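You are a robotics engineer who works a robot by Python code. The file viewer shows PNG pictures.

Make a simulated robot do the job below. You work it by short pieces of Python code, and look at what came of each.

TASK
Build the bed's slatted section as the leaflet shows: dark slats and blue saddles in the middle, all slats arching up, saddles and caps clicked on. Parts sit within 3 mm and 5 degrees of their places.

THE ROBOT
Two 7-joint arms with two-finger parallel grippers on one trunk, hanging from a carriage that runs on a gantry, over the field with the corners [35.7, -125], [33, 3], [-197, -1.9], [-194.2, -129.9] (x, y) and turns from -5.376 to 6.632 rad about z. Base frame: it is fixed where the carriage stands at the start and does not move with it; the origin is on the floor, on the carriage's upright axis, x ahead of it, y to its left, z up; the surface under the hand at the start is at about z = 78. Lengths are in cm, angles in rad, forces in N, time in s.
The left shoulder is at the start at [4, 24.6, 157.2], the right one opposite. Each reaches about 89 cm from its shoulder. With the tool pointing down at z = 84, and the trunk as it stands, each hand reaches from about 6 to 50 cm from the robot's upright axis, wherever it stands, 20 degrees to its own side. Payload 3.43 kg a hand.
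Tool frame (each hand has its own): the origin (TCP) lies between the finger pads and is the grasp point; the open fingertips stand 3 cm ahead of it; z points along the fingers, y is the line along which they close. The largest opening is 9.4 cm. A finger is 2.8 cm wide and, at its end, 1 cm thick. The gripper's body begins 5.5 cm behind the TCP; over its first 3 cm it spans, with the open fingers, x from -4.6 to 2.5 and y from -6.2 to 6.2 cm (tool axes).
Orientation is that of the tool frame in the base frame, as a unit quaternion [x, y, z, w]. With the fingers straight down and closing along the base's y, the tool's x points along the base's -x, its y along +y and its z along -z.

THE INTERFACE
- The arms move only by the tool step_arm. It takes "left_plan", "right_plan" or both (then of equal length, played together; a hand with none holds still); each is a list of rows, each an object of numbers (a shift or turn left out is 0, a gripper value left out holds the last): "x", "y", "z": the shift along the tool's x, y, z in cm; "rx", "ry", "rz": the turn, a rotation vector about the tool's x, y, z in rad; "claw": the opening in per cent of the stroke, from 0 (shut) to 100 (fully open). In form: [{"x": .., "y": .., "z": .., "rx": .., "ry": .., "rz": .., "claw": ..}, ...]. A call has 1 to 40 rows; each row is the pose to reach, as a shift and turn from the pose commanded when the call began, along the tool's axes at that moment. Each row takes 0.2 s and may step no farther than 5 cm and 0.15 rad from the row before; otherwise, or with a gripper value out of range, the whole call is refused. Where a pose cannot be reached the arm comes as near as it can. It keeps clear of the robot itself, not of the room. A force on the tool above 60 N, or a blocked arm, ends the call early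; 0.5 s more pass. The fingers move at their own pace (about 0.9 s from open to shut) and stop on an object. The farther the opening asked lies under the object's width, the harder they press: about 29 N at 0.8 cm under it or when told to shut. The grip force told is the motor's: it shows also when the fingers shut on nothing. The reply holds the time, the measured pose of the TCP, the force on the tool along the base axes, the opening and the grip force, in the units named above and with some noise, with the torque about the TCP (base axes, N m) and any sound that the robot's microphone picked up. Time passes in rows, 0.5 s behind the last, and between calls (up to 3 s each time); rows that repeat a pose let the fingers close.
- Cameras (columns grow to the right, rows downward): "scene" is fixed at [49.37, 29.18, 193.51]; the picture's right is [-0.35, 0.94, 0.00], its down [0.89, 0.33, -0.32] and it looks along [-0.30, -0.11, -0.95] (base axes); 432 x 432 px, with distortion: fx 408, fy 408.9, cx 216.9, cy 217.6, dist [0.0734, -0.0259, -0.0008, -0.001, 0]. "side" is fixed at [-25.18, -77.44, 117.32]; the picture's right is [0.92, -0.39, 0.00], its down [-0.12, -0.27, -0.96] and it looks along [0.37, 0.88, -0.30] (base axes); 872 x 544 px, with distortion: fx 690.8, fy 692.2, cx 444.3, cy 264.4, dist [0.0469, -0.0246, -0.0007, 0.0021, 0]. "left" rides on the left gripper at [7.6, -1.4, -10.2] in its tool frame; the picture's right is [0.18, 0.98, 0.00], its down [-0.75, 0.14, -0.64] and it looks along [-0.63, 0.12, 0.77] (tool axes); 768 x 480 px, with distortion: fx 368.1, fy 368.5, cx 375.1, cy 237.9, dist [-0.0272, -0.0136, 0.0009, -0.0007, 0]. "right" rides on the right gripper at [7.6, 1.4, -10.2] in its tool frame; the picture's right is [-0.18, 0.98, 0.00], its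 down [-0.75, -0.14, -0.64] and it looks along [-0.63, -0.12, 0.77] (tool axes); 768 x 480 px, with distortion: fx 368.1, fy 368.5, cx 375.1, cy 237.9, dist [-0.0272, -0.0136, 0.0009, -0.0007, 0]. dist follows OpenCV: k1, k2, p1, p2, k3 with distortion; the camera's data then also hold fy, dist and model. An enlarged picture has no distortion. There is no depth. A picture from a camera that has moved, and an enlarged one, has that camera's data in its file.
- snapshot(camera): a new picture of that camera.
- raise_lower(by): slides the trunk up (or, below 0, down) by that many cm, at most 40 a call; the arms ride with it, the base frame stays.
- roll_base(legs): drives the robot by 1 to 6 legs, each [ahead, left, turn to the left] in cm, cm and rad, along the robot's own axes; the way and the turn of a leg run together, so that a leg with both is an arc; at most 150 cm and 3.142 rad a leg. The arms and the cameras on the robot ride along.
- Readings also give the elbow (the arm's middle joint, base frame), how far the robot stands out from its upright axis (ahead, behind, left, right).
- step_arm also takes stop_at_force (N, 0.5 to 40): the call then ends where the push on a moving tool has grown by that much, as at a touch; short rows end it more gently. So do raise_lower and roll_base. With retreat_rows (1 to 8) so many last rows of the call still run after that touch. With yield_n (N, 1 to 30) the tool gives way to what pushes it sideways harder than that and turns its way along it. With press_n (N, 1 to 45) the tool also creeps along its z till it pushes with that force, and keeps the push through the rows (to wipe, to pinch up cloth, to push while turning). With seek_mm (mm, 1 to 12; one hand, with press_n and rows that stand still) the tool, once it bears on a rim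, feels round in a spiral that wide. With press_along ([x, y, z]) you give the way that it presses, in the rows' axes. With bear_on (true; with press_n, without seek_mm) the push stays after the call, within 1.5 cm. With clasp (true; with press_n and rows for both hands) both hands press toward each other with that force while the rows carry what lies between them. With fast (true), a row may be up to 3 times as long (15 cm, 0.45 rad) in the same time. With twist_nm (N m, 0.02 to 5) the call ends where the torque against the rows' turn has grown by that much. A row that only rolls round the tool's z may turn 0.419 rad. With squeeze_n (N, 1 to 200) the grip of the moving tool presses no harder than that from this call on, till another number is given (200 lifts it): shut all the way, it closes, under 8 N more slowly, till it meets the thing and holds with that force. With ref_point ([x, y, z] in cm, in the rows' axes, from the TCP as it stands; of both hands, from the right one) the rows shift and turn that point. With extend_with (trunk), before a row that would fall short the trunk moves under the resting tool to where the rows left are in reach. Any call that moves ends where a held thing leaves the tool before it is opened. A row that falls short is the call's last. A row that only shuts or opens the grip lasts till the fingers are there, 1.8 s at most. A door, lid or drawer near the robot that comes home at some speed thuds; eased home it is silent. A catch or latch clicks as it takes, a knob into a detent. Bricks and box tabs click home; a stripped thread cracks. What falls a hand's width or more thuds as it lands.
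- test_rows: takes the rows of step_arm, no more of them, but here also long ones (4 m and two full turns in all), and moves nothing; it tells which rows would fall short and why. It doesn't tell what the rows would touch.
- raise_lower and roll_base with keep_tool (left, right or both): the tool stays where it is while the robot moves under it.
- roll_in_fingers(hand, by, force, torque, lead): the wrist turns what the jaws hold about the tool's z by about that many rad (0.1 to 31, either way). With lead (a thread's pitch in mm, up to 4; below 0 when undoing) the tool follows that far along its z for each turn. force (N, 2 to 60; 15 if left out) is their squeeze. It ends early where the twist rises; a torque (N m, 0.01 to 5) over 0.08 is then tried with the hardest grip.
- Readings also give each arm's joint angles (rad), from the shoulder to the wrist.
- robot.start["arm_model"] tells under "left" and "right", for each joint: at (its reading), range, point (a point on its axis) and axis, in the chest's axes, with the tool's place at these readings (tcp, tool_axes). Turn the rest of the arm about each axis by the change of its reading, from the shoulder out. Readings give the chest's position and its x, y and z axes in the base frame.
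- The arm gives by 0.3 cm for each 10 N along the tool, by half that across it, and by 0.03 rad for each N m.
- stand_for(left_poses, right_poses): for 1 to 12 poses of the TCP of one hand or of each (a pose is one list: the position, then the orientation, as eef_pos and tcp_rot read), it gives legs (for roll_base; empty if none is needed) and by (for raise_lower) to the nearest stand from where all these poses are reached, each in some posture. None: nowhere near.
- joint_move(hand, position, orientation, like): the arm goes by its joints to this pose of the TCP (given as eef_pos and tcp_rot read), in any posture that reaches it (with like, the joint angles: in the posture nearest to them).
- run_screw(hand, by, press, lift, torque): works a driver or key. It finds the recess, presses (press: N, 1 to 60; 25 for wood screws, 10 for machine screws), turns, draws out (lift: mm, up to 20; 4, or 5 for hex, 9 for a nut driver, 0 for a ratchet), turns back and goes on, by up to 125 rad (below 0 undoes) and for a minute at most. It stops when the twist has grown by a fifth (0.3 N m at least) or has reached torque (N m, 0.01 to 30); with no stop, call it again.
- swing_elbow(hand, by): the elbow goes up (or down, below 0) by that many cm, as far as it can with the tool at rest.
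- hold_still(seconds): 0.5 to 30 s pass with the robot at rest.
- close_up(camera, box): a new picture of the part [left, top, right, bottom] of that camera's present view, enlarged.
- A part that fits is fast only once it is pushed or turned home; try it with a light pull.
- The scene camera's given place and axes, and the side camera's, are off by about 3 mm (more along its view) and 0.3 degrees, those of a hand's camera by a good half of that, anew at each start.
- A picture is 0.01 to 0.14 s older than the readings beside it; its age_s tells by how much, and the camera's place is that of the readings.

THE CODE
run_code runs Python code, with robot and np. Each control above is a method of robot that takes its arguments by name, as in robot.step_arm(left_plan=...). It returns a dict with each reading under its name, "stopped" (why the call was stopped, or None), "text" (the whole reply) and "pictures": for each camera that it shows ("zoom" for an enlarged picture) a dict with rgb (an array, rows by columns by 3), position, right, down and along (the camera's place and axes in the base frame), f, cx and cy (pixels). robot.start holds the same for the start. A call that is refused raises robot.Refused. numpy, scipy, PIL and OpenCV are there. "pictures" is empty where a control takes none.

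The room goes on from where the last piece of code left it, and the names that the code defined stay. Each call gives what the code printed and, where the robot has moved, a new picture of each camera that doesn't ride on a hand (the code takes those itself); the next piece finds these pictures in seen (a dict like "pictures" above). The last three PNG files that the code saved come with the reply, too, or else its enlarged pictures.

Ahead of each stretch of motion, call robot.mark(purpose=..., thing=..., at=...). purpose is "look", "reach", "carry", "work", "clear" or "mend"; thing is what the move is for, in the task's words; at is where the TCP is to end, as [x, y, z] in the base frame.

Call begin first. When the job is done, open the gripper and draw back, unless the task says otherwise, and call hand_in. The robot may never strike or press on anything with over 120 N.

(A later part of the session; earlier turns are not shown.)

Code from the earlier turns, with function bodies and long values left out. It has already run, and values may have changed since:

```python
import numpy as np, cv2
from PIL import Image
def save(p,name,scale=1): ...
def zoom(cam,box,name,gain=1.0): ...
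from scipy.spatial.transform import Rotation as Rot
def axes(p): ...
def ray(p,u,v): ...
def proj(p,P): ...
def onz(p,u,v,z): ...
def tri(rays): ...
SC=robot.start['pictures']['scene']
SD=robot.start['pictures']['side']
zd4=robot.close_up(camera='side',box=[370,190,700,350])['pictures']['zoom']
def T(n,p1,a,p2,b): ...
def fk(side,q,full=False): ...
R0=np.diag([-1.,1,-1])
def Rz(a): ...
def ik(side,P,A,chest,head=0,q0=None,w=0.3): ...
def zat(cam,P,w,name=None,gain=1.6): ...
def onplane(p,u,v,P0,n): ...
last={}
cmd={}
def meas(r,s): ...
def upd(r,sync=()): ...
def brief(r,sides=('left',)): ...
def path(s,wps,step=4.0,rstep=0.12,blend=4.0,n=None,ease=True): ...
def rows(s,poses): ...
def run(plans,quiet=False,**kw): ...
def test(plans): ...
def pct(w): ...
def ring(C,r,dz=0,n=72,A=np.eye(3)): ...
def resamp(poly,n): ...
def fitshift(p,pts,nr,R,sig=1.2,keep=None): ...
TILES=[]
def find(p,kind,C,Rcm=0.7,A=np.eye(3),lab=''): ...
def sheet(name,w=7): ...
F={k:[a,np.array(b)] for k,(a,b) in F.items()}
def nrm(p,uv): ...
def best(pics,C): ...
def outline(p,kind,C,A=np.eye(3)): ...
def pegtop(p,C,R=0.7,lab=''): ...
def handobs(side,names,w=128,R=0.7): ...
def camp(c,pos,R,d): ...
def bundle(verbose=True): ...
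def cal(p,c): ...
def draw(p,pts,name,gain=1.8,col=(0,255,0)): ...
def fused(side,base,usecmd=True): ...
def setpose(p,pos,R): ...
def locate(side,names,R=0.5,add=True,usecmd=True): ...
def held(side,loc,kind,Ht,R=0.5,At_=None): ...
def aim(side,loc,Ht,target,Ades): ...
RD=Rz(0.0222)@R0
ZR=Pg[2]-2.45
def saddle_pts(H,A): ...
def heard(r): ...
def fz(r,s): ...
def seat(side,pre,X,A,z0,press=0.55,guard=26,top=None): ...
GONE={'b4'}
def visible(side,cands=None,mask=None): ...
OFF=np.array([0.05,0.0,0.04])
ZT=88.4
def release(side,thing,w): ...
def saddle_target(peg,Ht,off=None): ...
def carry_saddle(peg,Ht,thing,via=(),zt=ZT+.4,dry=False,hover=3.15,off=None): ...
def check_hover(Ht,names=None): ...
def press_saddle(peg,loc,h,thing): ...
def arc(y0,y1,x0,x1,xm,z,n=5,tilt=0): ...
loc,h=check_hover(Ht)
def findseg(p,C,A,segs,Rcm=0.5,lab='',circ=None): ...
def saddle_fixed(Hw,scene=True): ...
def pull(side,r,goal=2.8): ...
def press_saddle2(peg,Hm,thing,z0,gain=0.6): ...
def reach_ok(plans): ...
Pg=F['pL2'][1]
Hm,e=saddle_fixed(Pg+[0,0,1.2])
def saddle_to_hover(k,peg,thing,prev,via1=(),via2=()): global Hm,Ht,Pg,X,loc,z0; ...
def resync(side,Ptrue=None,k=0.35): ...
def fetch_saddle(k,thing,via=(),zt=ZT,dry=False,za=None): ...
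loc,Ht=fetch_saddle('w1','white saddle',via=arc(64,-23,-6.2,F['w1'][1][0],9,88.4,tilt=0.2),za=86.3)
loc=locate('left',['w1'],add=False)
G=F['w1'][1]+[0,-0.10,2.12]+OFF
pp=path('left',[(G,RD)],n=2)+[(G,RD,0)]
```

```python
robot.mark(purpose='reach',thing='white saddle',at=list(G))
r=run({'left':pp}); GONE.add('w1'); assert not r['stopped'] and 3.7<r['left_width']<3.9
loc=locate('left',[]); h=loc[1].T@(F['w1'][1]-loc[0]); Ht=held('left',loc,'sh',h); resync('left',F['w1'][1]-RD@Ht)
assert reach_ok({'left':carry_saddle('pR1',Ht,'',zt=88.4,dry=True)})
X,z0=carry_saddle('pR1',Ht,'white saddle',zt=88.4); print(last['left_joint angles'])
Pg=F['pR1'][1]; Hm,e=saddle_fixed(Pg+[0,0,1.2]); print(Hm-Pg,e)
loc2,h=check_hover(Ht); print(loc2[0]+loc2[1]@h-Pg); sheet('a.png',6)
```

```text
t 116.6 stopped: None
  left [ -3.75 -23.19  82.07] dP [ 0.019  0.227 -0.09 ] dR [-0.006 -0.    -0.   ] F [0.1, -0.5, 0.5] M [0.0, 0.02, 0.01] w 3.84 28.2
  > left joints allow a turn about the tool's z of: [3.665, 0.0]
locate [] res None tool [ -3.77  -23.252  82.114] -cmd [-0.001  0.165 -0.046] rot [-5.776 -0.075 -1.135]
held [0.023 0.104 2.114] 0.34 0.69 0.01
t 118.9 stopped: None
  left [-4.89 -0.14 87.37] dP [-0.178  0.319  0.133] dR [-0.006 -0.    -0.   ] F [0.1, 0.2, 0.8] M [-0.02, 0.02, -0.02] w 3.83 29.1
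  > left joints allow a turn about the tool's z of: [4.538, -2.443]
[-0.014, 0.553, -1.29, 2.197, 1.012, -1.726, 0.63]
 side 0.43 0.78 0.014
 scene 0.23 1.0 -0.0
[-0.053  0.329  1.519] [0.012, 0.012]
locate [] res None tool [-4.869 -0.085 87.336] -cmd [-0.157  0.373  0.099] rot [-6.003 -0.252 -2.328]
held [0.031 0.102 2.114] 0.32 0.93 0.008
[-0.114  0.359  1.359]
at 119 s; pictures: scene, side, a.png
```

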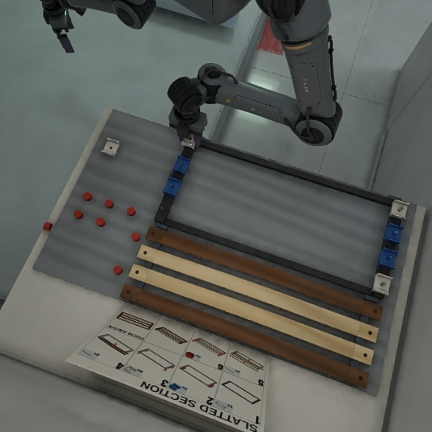

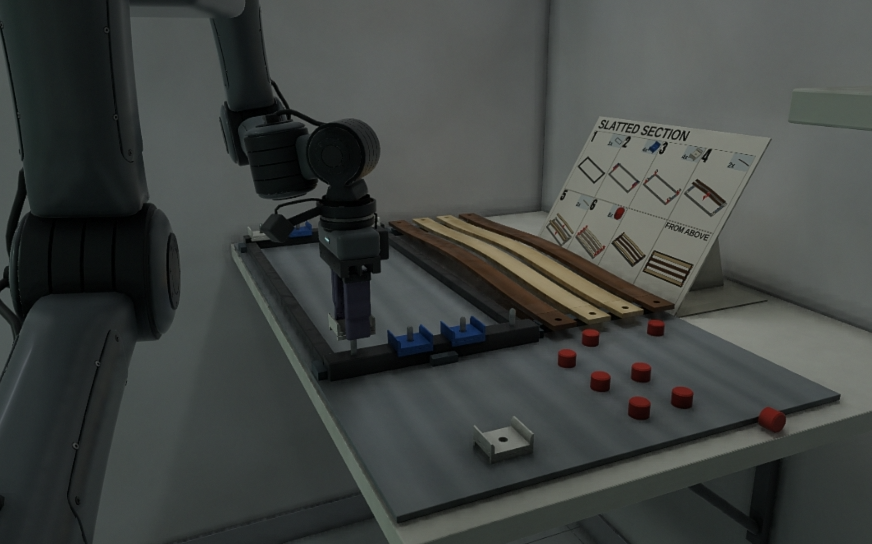

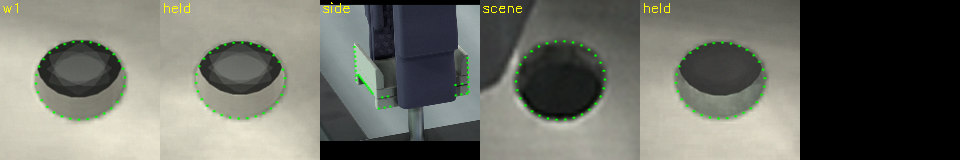

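```python
def press_saddle2(peg,Hm,thing,z0,gain=0.8,A=None):
    d=F[peg][1]-Hm; print('correction',d[:2]); assert np.linalg.norm(d[:2])<0.45
    P,A0=cmd['left']; A=A0 if A is None else A; X=P[:2]+gain*d[:2]; print('z0',z0)
    robot.mark(purpose='work',thing=thing,at=list(np.r_[X,z0]))
    ok=seat('left',[(np.r_[X,P[2]-0.3],A,None)],X,A,z0); print('held fast:',ok); return ok
ok=press_saddle2('pR1',Hm,'white saddle',z0-0.18,gain=0.95,A=Rot.from_rotvec([0.005,0,0.001]).as_matrix()@cmd['left'][1])
draw(cal(zat('side',Pg,110),'side'),saddle_pts(np.r_[Pg[:2],ZR+.55],RD),'b.png',2.4)
print(last['left_joint angles'])
print(reach_ok({'left':fetch_saddle('w2','',za=86,dry=True)}))
```

```text
correction [ 0.053 -0.329]
z0 83.90721493144386
t 122.0 stopped: None
  left [-4.88 -0.5  84.07] dP [-0.219  0.271  0.243] dR [-0.005 -0.002  0.005] F [-3.7, -1.3, 4.1] M [-0.08, 0.02, 0.04] w 3.83 28.7
  > left joints allow a turn about the tool's z of: [4.887, -2.618]
  > heard: snap
t 122.7 stopped: None
  left [-4.88 -0.5  84.07] dP [-0.219  0.271  0.02 ] dR [-0.005 -0.002  0.005] F [-2.8, -0.1, -2.1] M [-0.09, 0.02, 0.08] w 3.83 28.6
  > left joints allow a turn about the tool's z of: [4.887, -2.618]
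held fast: True
[-0.129, 0.466, -1.169, 2.082, 1.045, -1.632, 0.482]
True
at 123 s; pictures: scene, side, b.png
```

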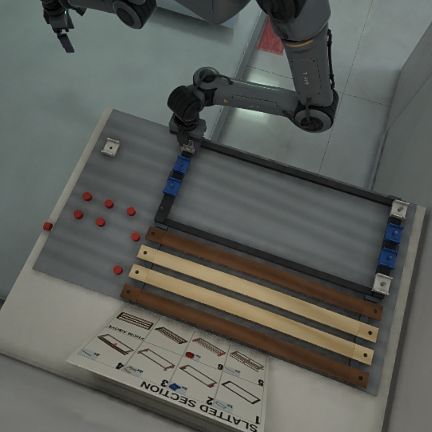

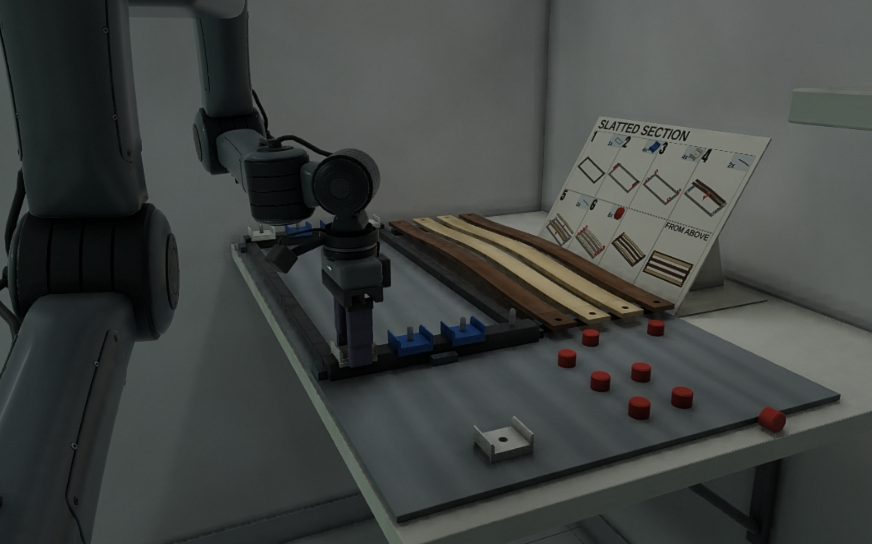

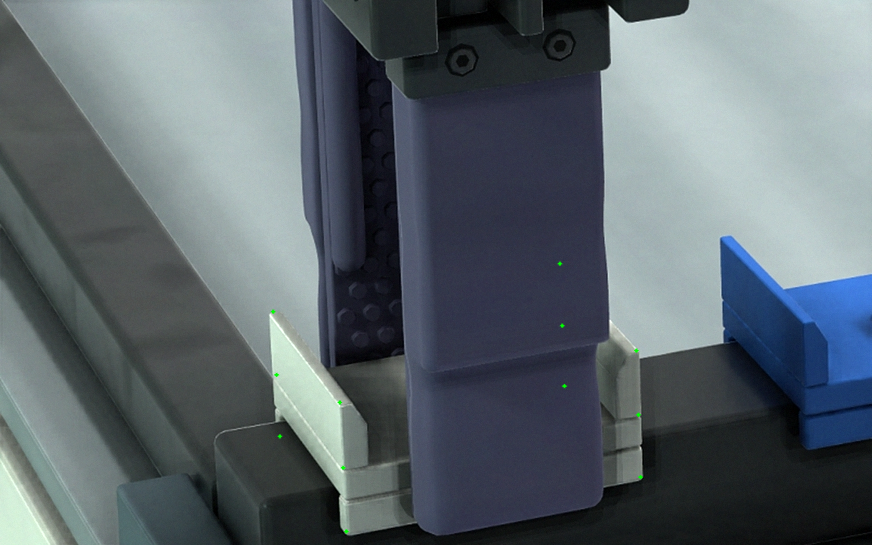

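```python
ptrue=F['pR1'][1]-[0,0,1.95]-RD@Ht
release('left','white saddle',5.4); resync('left',ptrue,k=0.5)
assert reach_ok({'left':fetch_saddle('w2','',za=86,dry=True)})
loc,Ht=fetch_saddle('w2','white saddle',za=86); resync('left',F['w2'][1]-RD@Ht); print(last['left_joint angles'])
assert reach_ok({'left':carry_saddle('pR4',Ht,'',zt=88.4,dry=True)})
X,z0=carry_saddle('pR4',Ht,'white saddle',zt=88.4); print(last['left_joint angles'])
Pg=F['pR4'][1]; Hm,e=saddle_fixed(Pg+[0,0,1.2]); print(Hm-Pg,e)
loc2,h=check_hover(Ht); print(loc2[0]+loc2[1]@h-Pg); sheet('a.png',6)
```

```text
released 5.43 
t 127.8 stopped: None
  left [  4.28 -23.28  82.11] dP [ 0.059 -0.043 -0.05 ] dR [ 0.002 -0.002  0.006] F [0.5, -0.2, -0.6] M [-0.04, 0.0, -0.01] w 3.79 29.1
  > left joints allow a turn about the tool's z of: [1.571, 0.0]
locate [] res None tool [  4.301 -23.251  82.134] -cmd [ 0.081 -0.015 -0.026] rot [ 2.021 -2.318  4.446]
held [0.178 0.107 2.134] 0.32 0.58 0.011
[0.131, -0.154, -0.899, 1.386, 0.265, -1.59, 0.956]
t 130.2 stopped: None
  left [18.2   0.18 87.22] dP [ 0.27   0.131 -0.037] dR [ 0.002 -0.002  0.002] F [-0.6, -0.4, 0.2] M [-0.02, 0.02, 0.0] w 3.79 29.1
  > left joints allow a turn about the tool's z of: [0.524, -3.316]
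[-0.031, 0.056, -0.298, 1.817, 0.201, -1.775, 0.415]
 side 0.57 0.86 0.011
 scene 0.59 0.76 -0.022
[0.274 0.113 1.451] [0.013, 0.013]
reject c3 0.20209946261002987 0.4666666666666667 0.011081952506420464
locate ['c2', 'c5'] res 0.003 tool [18.159  0.09  87.362] -cmd [0.23  0.041 0.104] rot [ 1.482 -1.615  2.192]
held [0.187 0.1   2.134] 0.15 0.88 0.001
[0.274 0.037 1.364]
at 130 s; pictures: scene, side, a.png
```

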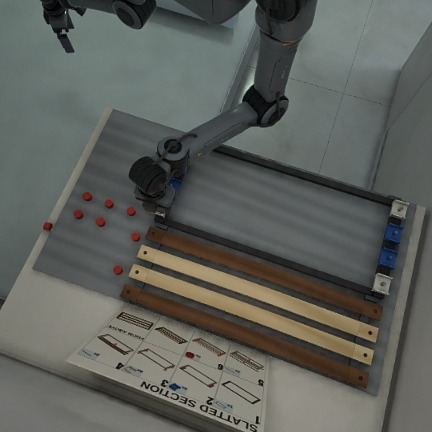

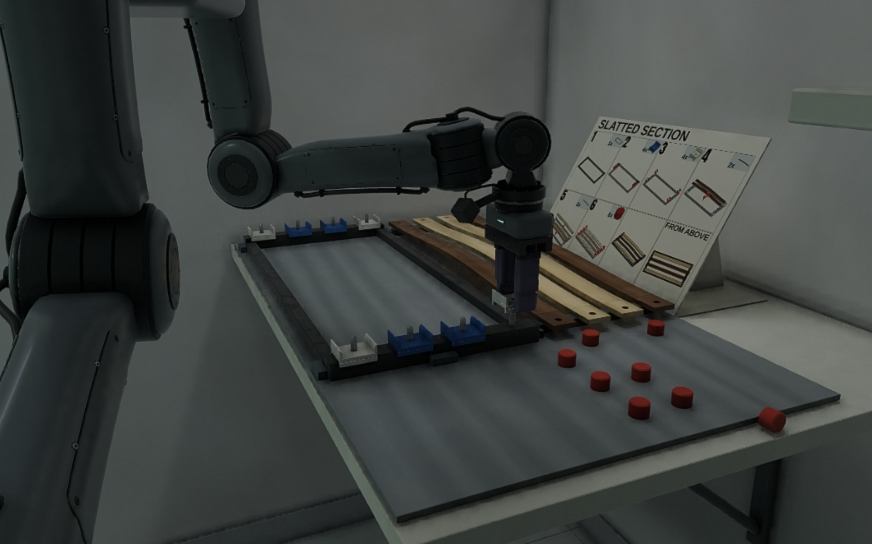

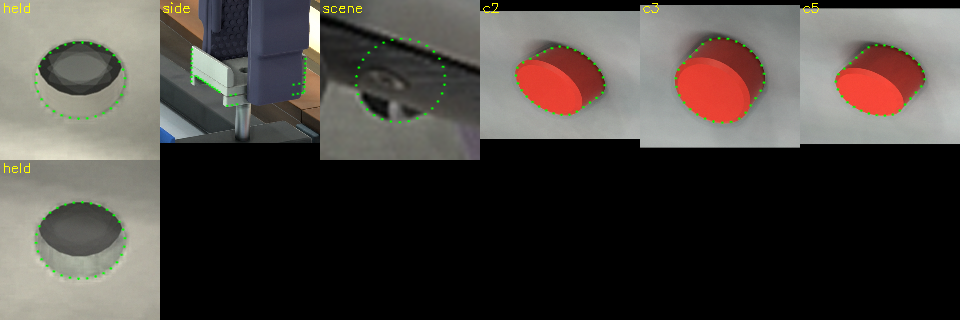

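```python
Hm=Pg+[0.274,0.07,1.4]
ok=press_saddle2('pR4',Hm,'white saddle',z0-0.13,gain=0.9)
draw(cal(zat('side',Pg,110),'side'),saddle_pts(np.r_[Pg[:2],ZR+.55],RD),'b.png',2.4)
bundle()
for i in (1,2,3,4):
    a,b=F['hR%d'%i][1],F['hL%d'%i][1]; print(i,(a+b)/2,np.linalg.norm(b-a),np.arctan2(a[0]-b[0],b[1]-a[1]))
z=cal(zat('side',(33,32,82),290),'side')
pts=[]
for i in (1,2,3,4):
    a,b=F['hR%d'%i][1],F['hL%d'%i][1]
    for u in np.linspace(0,1,17): 
        y=(u-.5)*64; pts.append(a+(b-a)*u+[-1.9,-0.04,1.4*max(0,np.cos(np.pi*y/59))**2*(abs(y)<29.5)])
draw(z,np.array(pts),'a.png',2.4)
```

```text
correction [-0.274 -0.07 ]
z0 83.9772080627458
t 133.3 stopped: None
  left [17.8   0.1  84.01] dP [0.117 0.114 0.113] dR [ 0.004 -0.006 -0.006] F [0.5, 0.8, 5.8] M [0.05, 0.02, 0.0] w 3.79 28.9
  > left joints allow a turn about the tool's z of: [3.665, -3.491]
  > heard: snap
t 134.0 stopped: None
  left [17.8   0.1  84.01] dP [ 0.117  0.114 -0.165] dR [ 0.004 -0.006 -0.006] F [3.1, -1.8, -2.5] M [0.02, -0.01, 0.03] w 3.79 28.6
  > left joints allow a turn about the tool's z of: [3.491, -3.491]
held fast: True
scene [0.145 0.094 0.361] [3.397 2.529 2.098] rms 0.007
side [ 0.134  0.075 -0.008] [-2.385  4.364 -0.351] rms 0.003
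left [ 0.042 -0.036 -0.102] [ 2.945  1.736 -1.284] rms 0.003
right [ 0.051  0.06  -0.034] [ 1.532 -2.147  0.141] rms 0.003
bad []
1 [24.386 32.306 81.096] 63.98667697669082 0.02266635725691557
2 [30.183 32.444 81.095] 63.96484735336677 0.022807183384711403
3 [35.981 32.584 81.094] 63.965444282998114 0.022843175841023508
4 [41.78  32.716 81.095] 63.9619632863767 0.02285363658588426
at 134 s; pictures: scene, side, b.png, a.png
```

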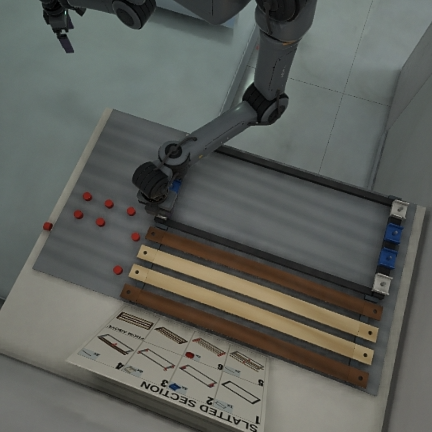

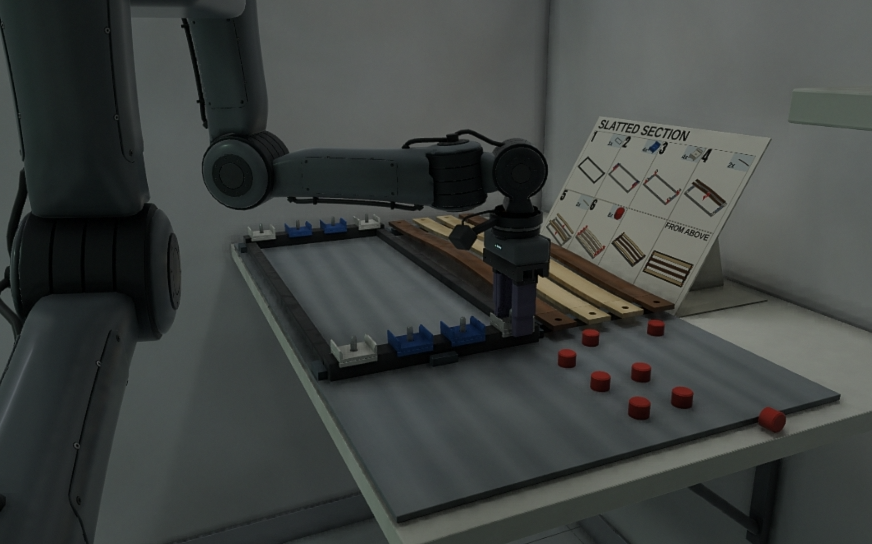

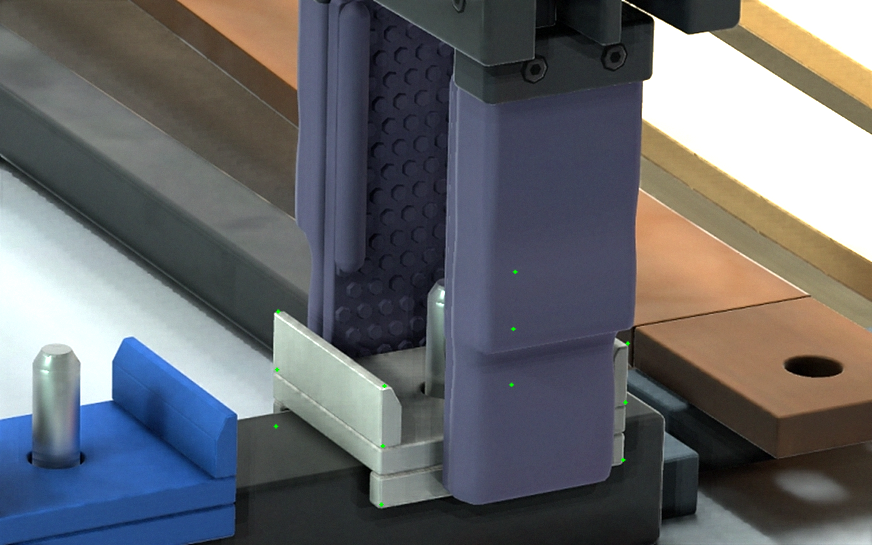

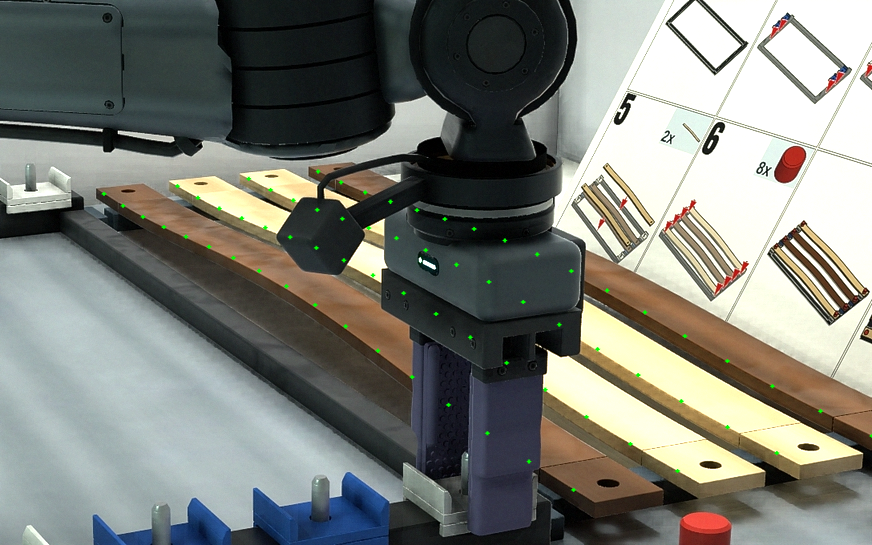

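```python
draw(cal(zd4,'side'),np.array(pts),'a.png',2.0)
im=Image.open('a.png').crop((200,130,720,420)); im.resize((1300,725),Image.LANCZOS).save('a.png')
YAW=0.0227; RD=Rz(YAW)@R0; RS=Rz(YAW+np.pi/2)@R0
def mid(i): return (F['hR%d'%i][1]+F['hL%d'%i][1])/2
def pmid(j): return (F['pR%d'%j][1]+F['pL%d'%j][1])/2
ZG=83.9
def chain(side,segs):
    keep=cmd[side]; out=[]
    for w,kw in segs:
        p=path(side,w,**kw); out+=p; cmd[side]=(p[-1][0],p[-1][1])
    cmd[side]=keep; return out
def longtest(side,segs):
    p=chain(side,segs); k=max(1,int(np.ceil(len(p)/40))); q=p[::-1][::k][::-1]; print(len(p),k,end=' '); print(reach_ok({side:q}))
P,A=cmd['left']; m=mid(1)
w1=[([P[0],P[1],88],A),([m[0],m[1],88.2],RS),([m[0],m[1],ZG],RS)]
for j in (2,3):
    t=pmid(j); longtest('left',[(w1,{}),([([m[0],m[1],ZG+5.2],RS),([t[0],t[1],ZG+5.2],RS),([t[0],t[1],ZG+1.7],RS)],{})])
```

```text
27 1 True
25 1 True
at 134 s; pictures: scene, side, a.png
```

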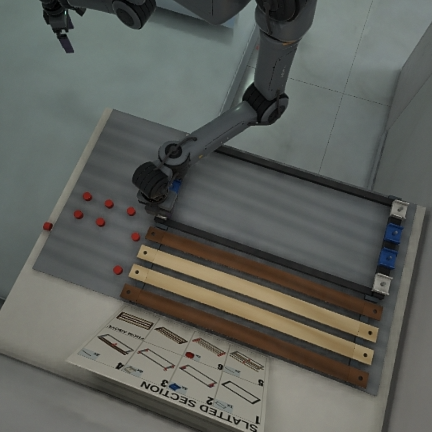

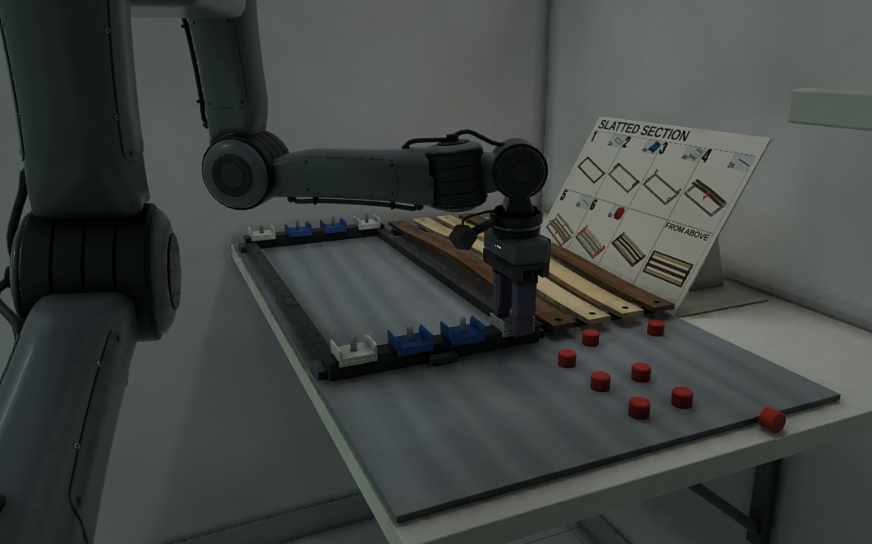

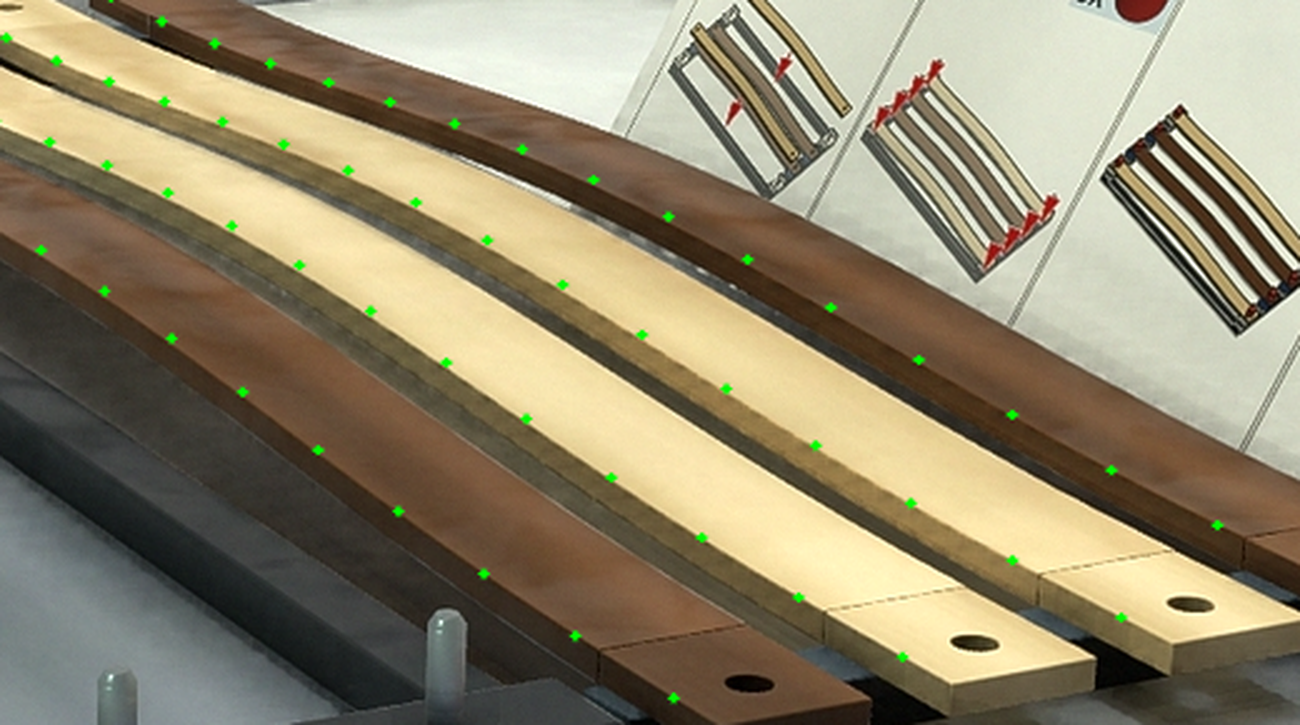

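```python
ZG=83.72; ZM=82.36
ptrue=F['pR4'][1]-[0,0,1.95]-RD@Ht
release('left','white saddle',4.8); resync('left',ptrue,k=0.6)
def slat_hover(i,thing,lift=88,via=()):
    P,A=cmd['left']; m=mid(i)+OFF+[-0.1,0,0]
    pp=path('left',[([P[0],P[1],lift],A)]+list(via)+[([m[0],m[1],88.3],RS),([m[0],m[1],86.2],RS)],step=4.2,rstep=0.135,blend=2.2)
    assert reach_ok({'left':pp})
    robot.mark(purpose='reach',thing=thing,at=[m[0],m[1],ZG]); r=run({'left':pp}); print(last['left_joint angles'])
    assert not r['stopped'] and 'out of reach' not in r['text']
    return slat_look(i)
def slat_look(i):
    loc=locate('left',[]); C=np.r_[mid(i)[:2],ZM]
    z=setpose(robot.close_up(camera='left',box=[230,0,530,188])['pictures']['zoom'],loc[2],loc[3])
    segs=[((s*1.9,-4.5,-.06),(s*1.9,-1,0)) for s in(-1,1)]
    uv,res,ok,gr=findseg(z,C,Rz(YAW),segs,0.6,'slat'); print('edges',round(res,2),round(ok,2),round(gr,3))
    # lateral shift only
    s=onz(z,*uv,ZM)-C; n=Rz(YAW)[:,0]
    e=[(proj(z,C+Rz(YAW)@[0,y,0])) for y in(-4.5,-1)]; t=e[1]-e[0]; t/=np.linalg.norm(t); N=np.array([t[1],-t[0]]); c2=C+Rz(YAW)@[0,-2.7,0]
    dx=((uv-proj(z,C))@N)/((proj(z,c2+n*.1)-proj(z,c2))@N)*.1
    draw(z,np.array([C+Rz(YAW)@[sx*1.9+dx,y,0] for sx in(-1,1) for y in np.arange(-5,2,.5)]),'c.png',1.4); TILES.clear()
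    Pt=loc[0]-n*dx; print('dx',dx,'true tool',Pt,'want',C); return Pt
Pt=slat_hover(1,'dark slat')
```

```text
released 4.81 
t 138.4 stopped: None
  left [24.02 32.59 85.98] dP [-0.316  0.284 -0.22 ] dR [-0.     0.006 -0.   ] F [-0.4, -0.2, 0.3] M [0.01, -0.03, -0.04] w 4.81 0.1
  > left joints allow a turn about the tool's z of: [5.236, -2.618]
[0.028, 0.133, 0.429, 1.628, 0.66, -1.749, 0.792]
locate [] res None tool [24.023 32.543 86.049] -cmd [-0.314  0.237 -0.151] rot [0.027 4.882 0.323]
edges 0.24 0.98 -0.0
dx 0.030201698229018772 true tool [23.993 32.542 86.049] want [24.386 32.306 82.36 ]
at 138 s; pictures: scene, side, c.png
```

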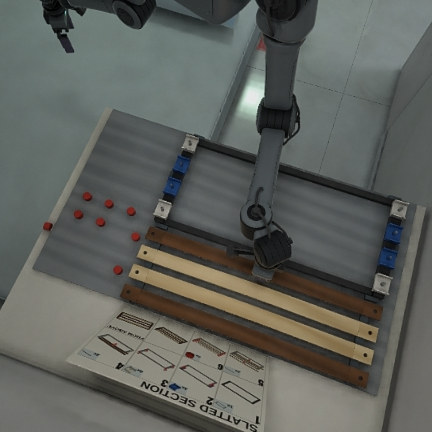

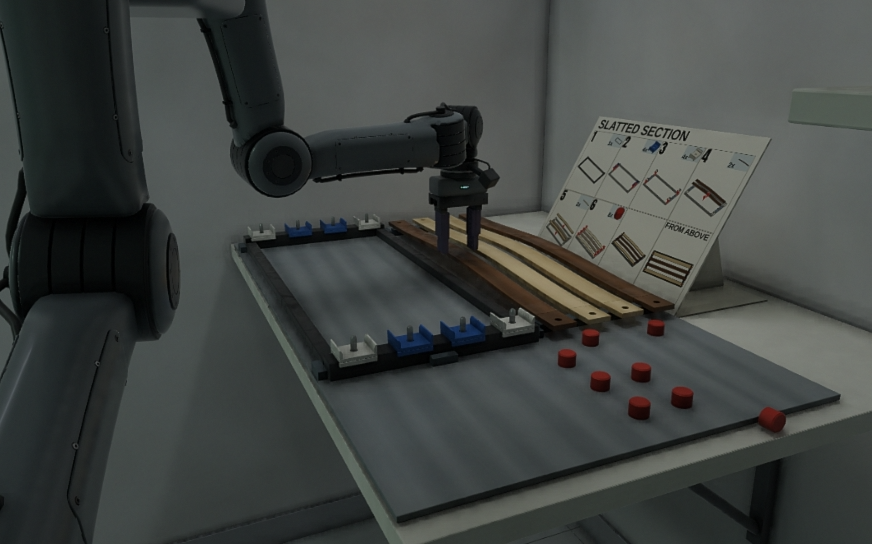

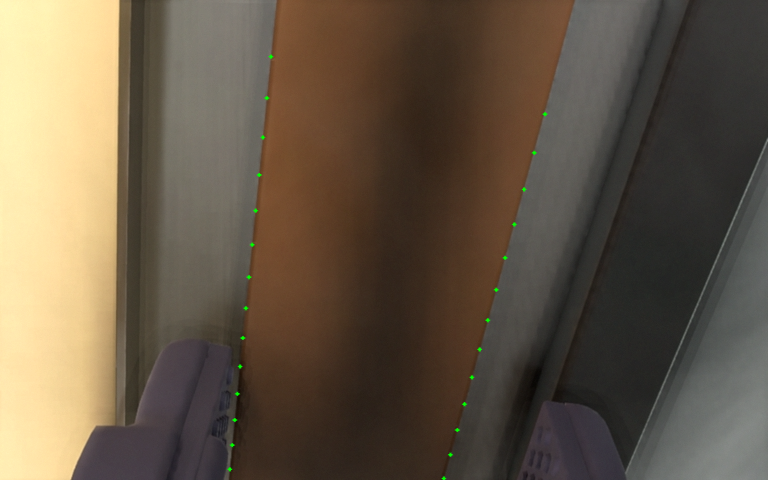

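```python
def slat_grip(i,Pt,thing):
    P,A=cmd['left']; _,Am=fused('left',robot.snapshot(camera='left')['pictures']['left'],False)
    Ac=Rot.from_rotvec(0.8*Rot.from_matrix(Am@A.T).as_rotvec()).as_matrix()@A
    cmd['left']=(Pt+OFF,Ac)
    G=np.r_[mid(i)[:2],ZG]-RS[:,1]*0.10+OFF
    pp=[(np.r_[G[:2],85.8],RS,None),(np.r_[G[:2],84.8],RS,None),(np.r_[G[:2],84.0],RS,None),(G,RS,None),(G,RS,0)]
    robot.mark(purpose='reach',thing=thing,at=list(G)); r=run({'left':pp})
    assert not r['stopped'] and 3.6<r['left_width']<3.95
    for s in 'RL': GONE.add('h%s%d'%(s,i))
def holes(cR,cL,R=0.7):
    out=[]
    for C in (cR,cL):
        rays=[]
        for c,w in (('side',100),('scene',60)):
            z=cal(zat(c,C,w),c); uv,res,ok,gr=find(z,'lh',C,R,lab=c); rays.append(ray(z,*uv)); print('  ',c,round(res,2),round(ok,2),round(gr,3),end='')
        X,e=tri(rays); print(X,e); out.append(X)
    return out
def slat_carry(i,j,thing,up=5.2,hov=4.15):
    P,A=cmd['left']; d=pmid(j)-mid(i); T=P+[d[0],d[1],0]
    pp=path('left',[(P+[0,0,up],A),(T+[0,0,up],A),(T+[0,0,hov],A)],step=3.0,blend=2.0)
    pp=[(P+[0,0,0.4],A,None)]+pp
    assert reach_ok({'left':pp})
    robot.mark(purpose='carry',thing=thing,at=list(T+[0,0,1.7])); r=run({'left':pp}); print(last['left_joint angles'])
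    assert not r['stopped'] and 'out of reach' not in r['text']
    z=F['hR1'][1][2]+hov
    hR,hL=holes(np.r_[F['pR%d'%j][1][:2],z],np.r_[F['pL%d'%j][1][:2],z]); sheet('a.png',4)
    print('R',hR-F['pR%d'%j][1],'L',hL-F['pL%d'%j][1]); return hR,hL
slat_grip(1,Pt,'dark slat')
hR,hL=slat_carry(1,2,'dark slat')
```

```text
t 140.2 stopped: None
  left [24.51 32.22 83.8 ] dP [-0.026 -0.088  0.04 ] dR [ 0.001 -0.004 -0.   ] F [-0.1, 0.7, 0.3] M [-0.04, -0.02, 0.0] w 3.75 29.0
  > left joints allow a turn about the tool's z of: [5.411, -2.793]
t 143.2 stopped: None
  left [ 2.24 31.4  88.14] dP [ 0.129 -0.4    0.23 ] dR [ 0.001 -0.004 -0.   ] F [0.1, -1.0, -2.0] M [0.02, -0.01, 0.01] w 3.75 28.8
  > left joints allow a turn about the tool's z of: [0.175, -2.618]
[-0.518, -0.182, 0.517, 2.225, 0.752, -1.726, 0.6]
   side 0.36 1.0 0.005   scene 0.23 0.96 0.02[ 2.882 -0.429 85.379] [0.0, 0.0]
   side 0.24 1.0 -0.0   scene 0.21 0.99 0.02[ 1.456 63.524 85.387] [0.002, 0.002]
R [ 0.192 -0.236  1.517] L [ 0.224 -0.265  1.528]
at 143 s; pictures: scene, side, a.png
```

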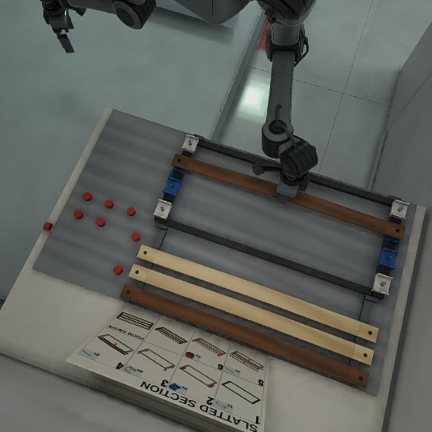

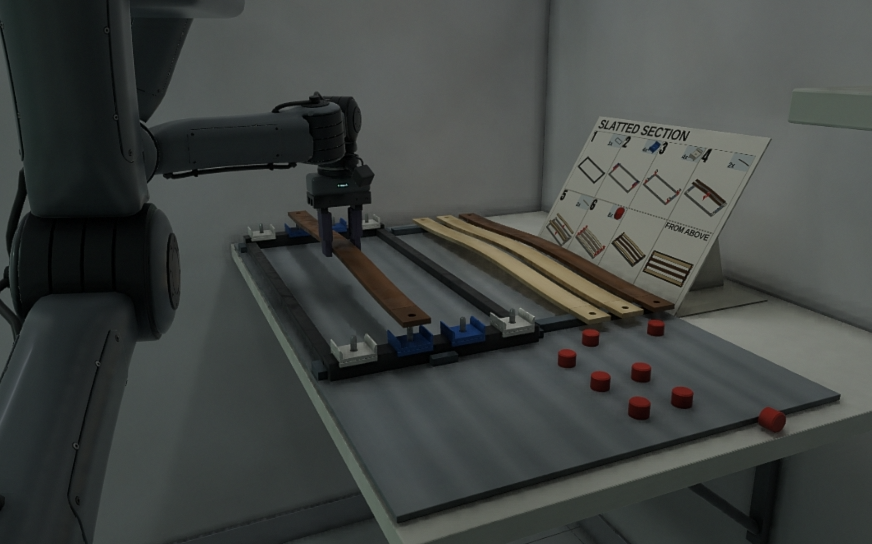

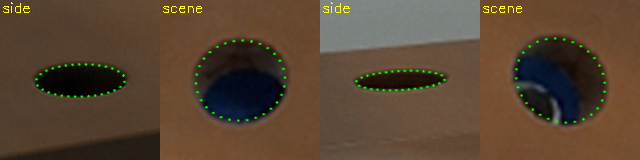

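```python
ZS_=ZR+0.55+0.8
def slat_lower(j,hR,hL,thing):
    pR,pL=F['pR%d'%j][1],F['pL%d'%j][1]; P,A=cmd['left']
    d=(pR+pL)/2-(hR+hL)/2; u=(hL-hR)/np.linalg.norm(hL-hR); v=pL-pR; v[2]=0; v/=np.linalg.norm(v); rv=np.cross(u,v)
    An=Rot.from_rotvec(rv).as_matrix()@A; X=P[:2]+d[:2]*0.95; z0=P[2]-((hR+hL)[2]/2-ZS_); print('shift',d[:2],'turn',rv,'z0',z0)
    zs=[P[2]-0.1,P[2]-0.35]+list(np.linspace(P[2]-0.35,z0+0.2,6)[1:])+[z0,z0-0.08]
    pp=[(np.r_[X,z],An,None) for z in zs]; assert reach_ok({'left':pp})
    robot.mark(purpose='carry',thing=thing,at=list(np.r_[X,z0])); r=run({'left':pp},stop_at_force=6)
    draw(cal(zat('side',pR,110),'side'),ring(np.r_[pR[:2],ZS_],.505,n=12),'a.png',2.4)
    draw(cal(zat('side',pL,90),'side'),ring(np.r_[pL[:2],ZS_],.505,n=12),'b.png',2.4)
slat_lower(2,hR,hL,'dark slat')
```

```text
shift [-0.208  0.25 ] turn [-0. -0.  0.] z0 85.28219994863646
t 145.6 stopped: stopped in row 9 (left hand): the force on the tool changed by as much as was asked; the commanded pose now lies on the row's line, as far along as the tool got
  left [ 2.07 31.66 85.39] dP [0. 0. 0.] dR [0. 0. 0.] F [0.1, -1.0, 0.2] M [0.2, 0.07, 0.08] w 3.75 29.0
  > left joints allow a turn about the tool's z of: [0.0, -2.793]
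  > stopped in row 9 (left hand): the force on the tool changed by as much as was asked; the commanded pose now lies on the row's line, as far along as the tool got
at 146 s; pictures: scene, side, a.png, b.png
```

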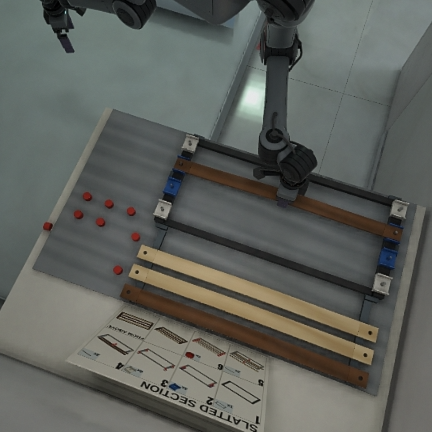

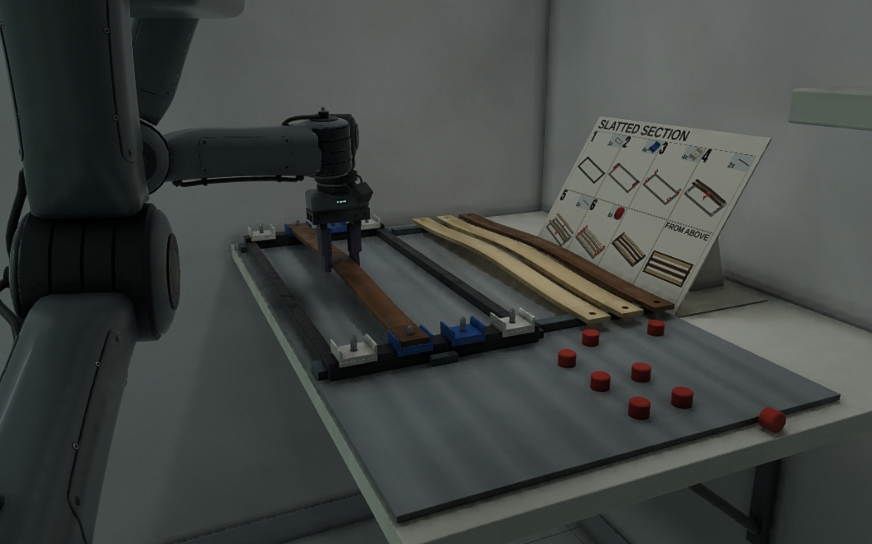

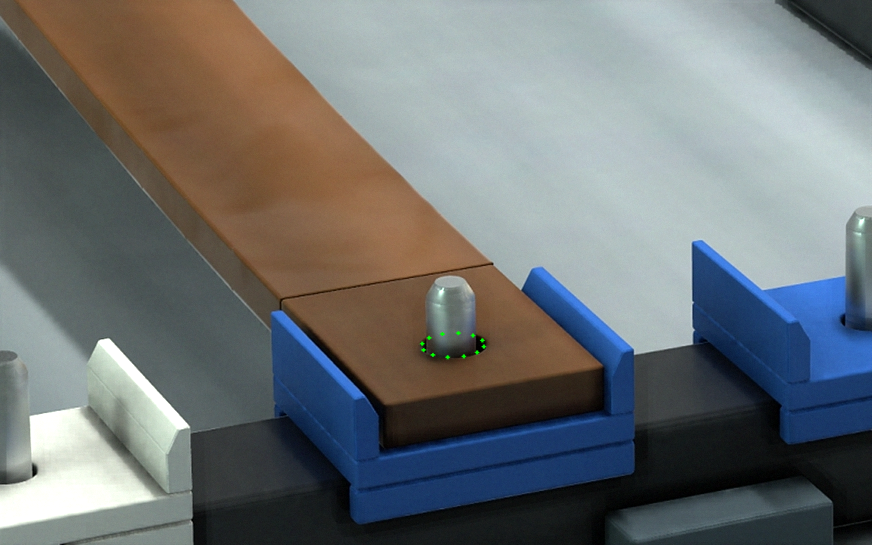

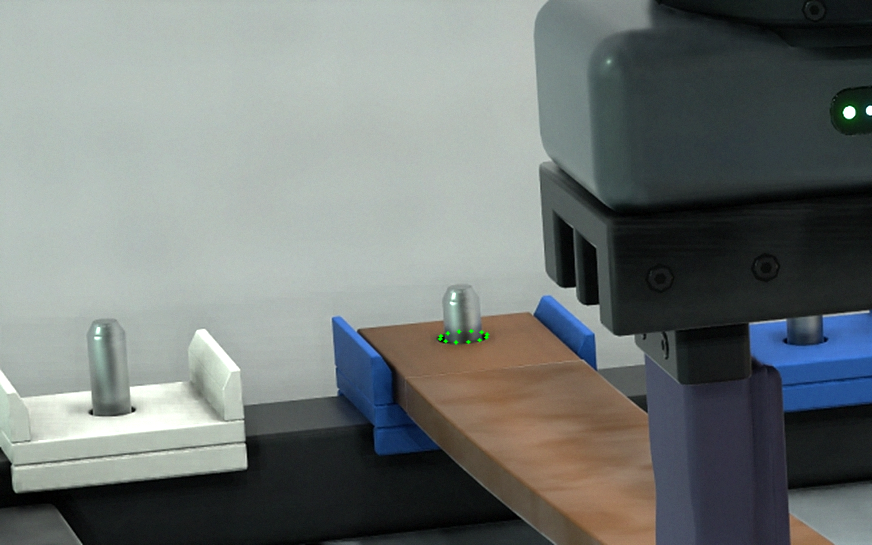

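```python
Sc,Sd=cal(SC,'scene'),cal(SD,'side')
top,e=tri([ray(Sc,66,361),ray(Sd,770,137)]); bot,e2=tri([ray(Sc,125.5,301),ray(Sd,675,312)]); print(top,e,bot,e2)
xl=lambda z,y: bot[0]+(top[0]-bot[0])*(z-bot[2])/(top[2]-bot[2])-0.0227*(y-bot[1])
print('leaflet x at tips',xl(80.7,32.7),'finger step',xl(83.4,32.7),'body',xl(89.2,32.7),'slat',mid(4))
assert xl(80.7,32.7)>45.6 and xl(89.2,32.7)>49.5
def slat_hover(i,thing,lift=88.9,via=()):
    P,A=cmd['left']; m=mid(i)+OFF+[0.1,0,0]
    pp=path('left',[([P[0],P[1],lift],A)]+list(via)+[([m[0],m[1],lift],RS),([m[0],m[1],86.2],RS)],step=4.2,rstep=0.135,blend=2.0)
    assert reach_ok({'left':pp})
    robot.mark(purpose='reach',thing=thing,at=[m[0],m[1],ZG]); r=run({'left':pp}); print(last['left_joint angles'])
    assert not r['stopped'] and 'out of reach' not in r['text']
    return slat_look(i)
P,A=cmd['left']; robot.mark(purpose='clear',thing='dark slat',at=list(P)); r=run({'left':[(P,A,pct(4.8))]}); resync('left',k=1)
Pt=slat_hover(4,'dark slat')
```

```text
[ 60.79    0.943 104.619] [0.015, 0.015] [45.229  0.318 79.209] [0.443, 0.443]
leaflet x at tips 45.406775813120454 finger step 47.060292053531164 body 50.612289903302326 slat [41.78  32.716 81.095]
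Traceback (most recent call last):
  File "code59", line 6, in <module>
    assert xl(80.7,32.7)>45.6 and xl(89.2,32.7)>49.5
           ^^^^^^^^^^^^^^^^^^^^^^^^^^^^^^^^^^^^^^^^^
AssertionError
at 146 s; pictures: none, as the robot has not moved
```

```python
za=cal(zat('scene',(48,4,82),60,'a.png',1.5),'scene'); zb=cal(zat('side',(48,2,83),120,'b.png',2.2),'side')
zc=cal(zat('scene',(46,33,81),60,'c.png',1.5),'scene')
```

```text
at 146 s; pictures: a.png, b.png, c.png
```

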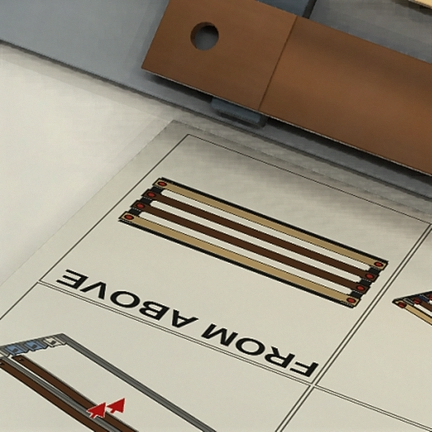

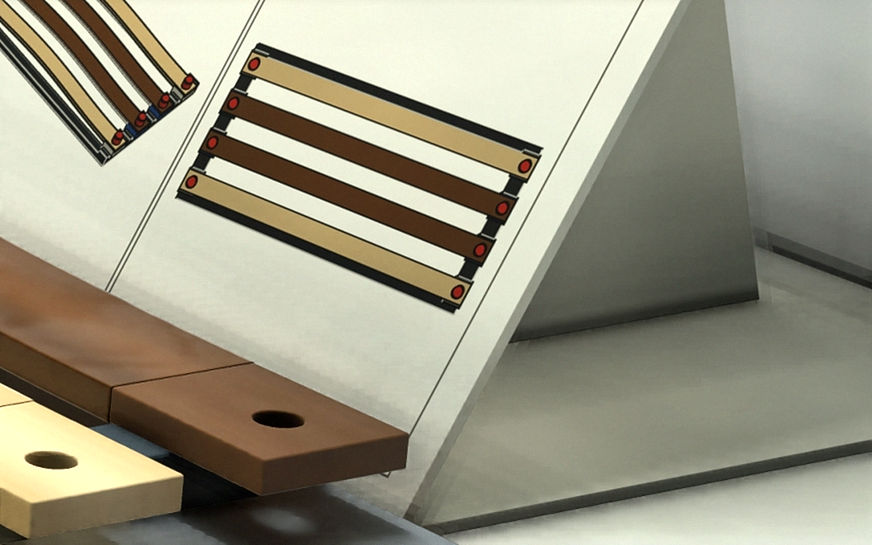

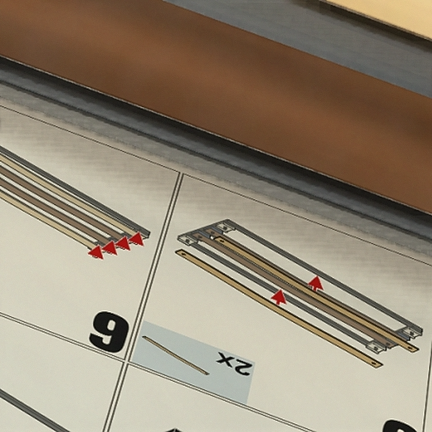

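```python
Q=[tri([ray(za,*a),ray(zb,*b)]) for a,b in [((161,184),(457,292)),((128,217),(525,165)),((380,265),(191,182)),((351,300),(253,63)),((187,134),(388,476))]]
for q in Q: print(q)
M=np.array([q[0] for q in Q]+[top]); co=np.linalg.lstsq(np.c_[np.ones(len(M)),M[:,1],M[:,2]-80],M[:,0],rcond=None)[0]; print(co)
for z in (80.7,83.4,89.2,92): print(z,co@[1,32.7,z-80])
```

```text
(array([48.061,  1.973, 82.739]), [0.011, 0.011])
(array([49.561,  2.008, 85.369]), [0.002, 0.002])
(array([47.871, 10.581, 82.718]), [0.024, 0.024])
(array([49.348, 10.571, 85.368]), [0.001, 0.001])
(array([45.993,  1.208, 79.143]), [0.0, 0.0])
[46.512 -0.024  0.581]
80.7 46.14422008475605
83.4 47.71175883371313
89.2 51.07906429443572
92 52.7046600340949
at 146 s; pictures: none, as the robot has not moved
```

```python
def slat_hover(i,thing,lift=88.9,via=()):
    P,A=cmd['left']; m=mid(i)+OFF+[0.1,0,0]
    pp=path('left',[([P[0],P[1],lift],A)]+list(via)+[([m[0],m[1],lift],RS),([m[0],m[1],86.2],RS)],step=4.2,rstep=0.135,blend=2.0)
    assert reach_ok({'left':pp})
    robot.mark(purpose='reach',thing=thing,at=[m[0],m[1],ZG]); r=run({'left':pp}); print(last['left_joint angles'])
    assert not r['stopped'] and 'out of reach' not in r['text']
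    return slat_look(i)
def slat_release(thing):
    P,A=cmd['left']; robot.mark(purpose='clear',thing=thing,at=list(P)); r=run({'left':[(P,A,pct(4.8))]}); resync('left',k=0.7)
slat_release('dark slat')
Pt=slat_hover(4,'dark slat')
```

```text
t 146.4 stopped: None
  left [ 2.07 31.66 85.39] dP [0. 0. 0.] dR [0. 0. 0.] F [0.4, 0.5, 0.2] M [0.03, -0.03, 0.0] w 4.76 0.1
  > left joints allow a turn about the tool's z of: [0.0, -2.793]
t 149.5 stopped: None
  left [41.76 33.08 86.29] dP [-0.17   0.364  0.09 ] dR [-0.     0.003  0.003] F [-0.1, 0.6, 0.5] M [0.0, 0.02, 0.0] w 4.76 0.1
  > left joints allow a turn about the tool's z of: [5.585, -2.967]
[0.634, 0.269, 0.431, 0.801, 0.545, -1.468, 0.84]
locate [] res None tool [41.795 33.105 86.281] -cmd [-0.135  0.388  0.081] rot [-0.404  2.619  1.477]
edges 0.26 1.0 0.0
dx 0.06438054136979635 true tool [41.731 33.103 86.281] want [41.78  32.716 82.36 ]
at 149 s; pictures: scene, side, c.png
```

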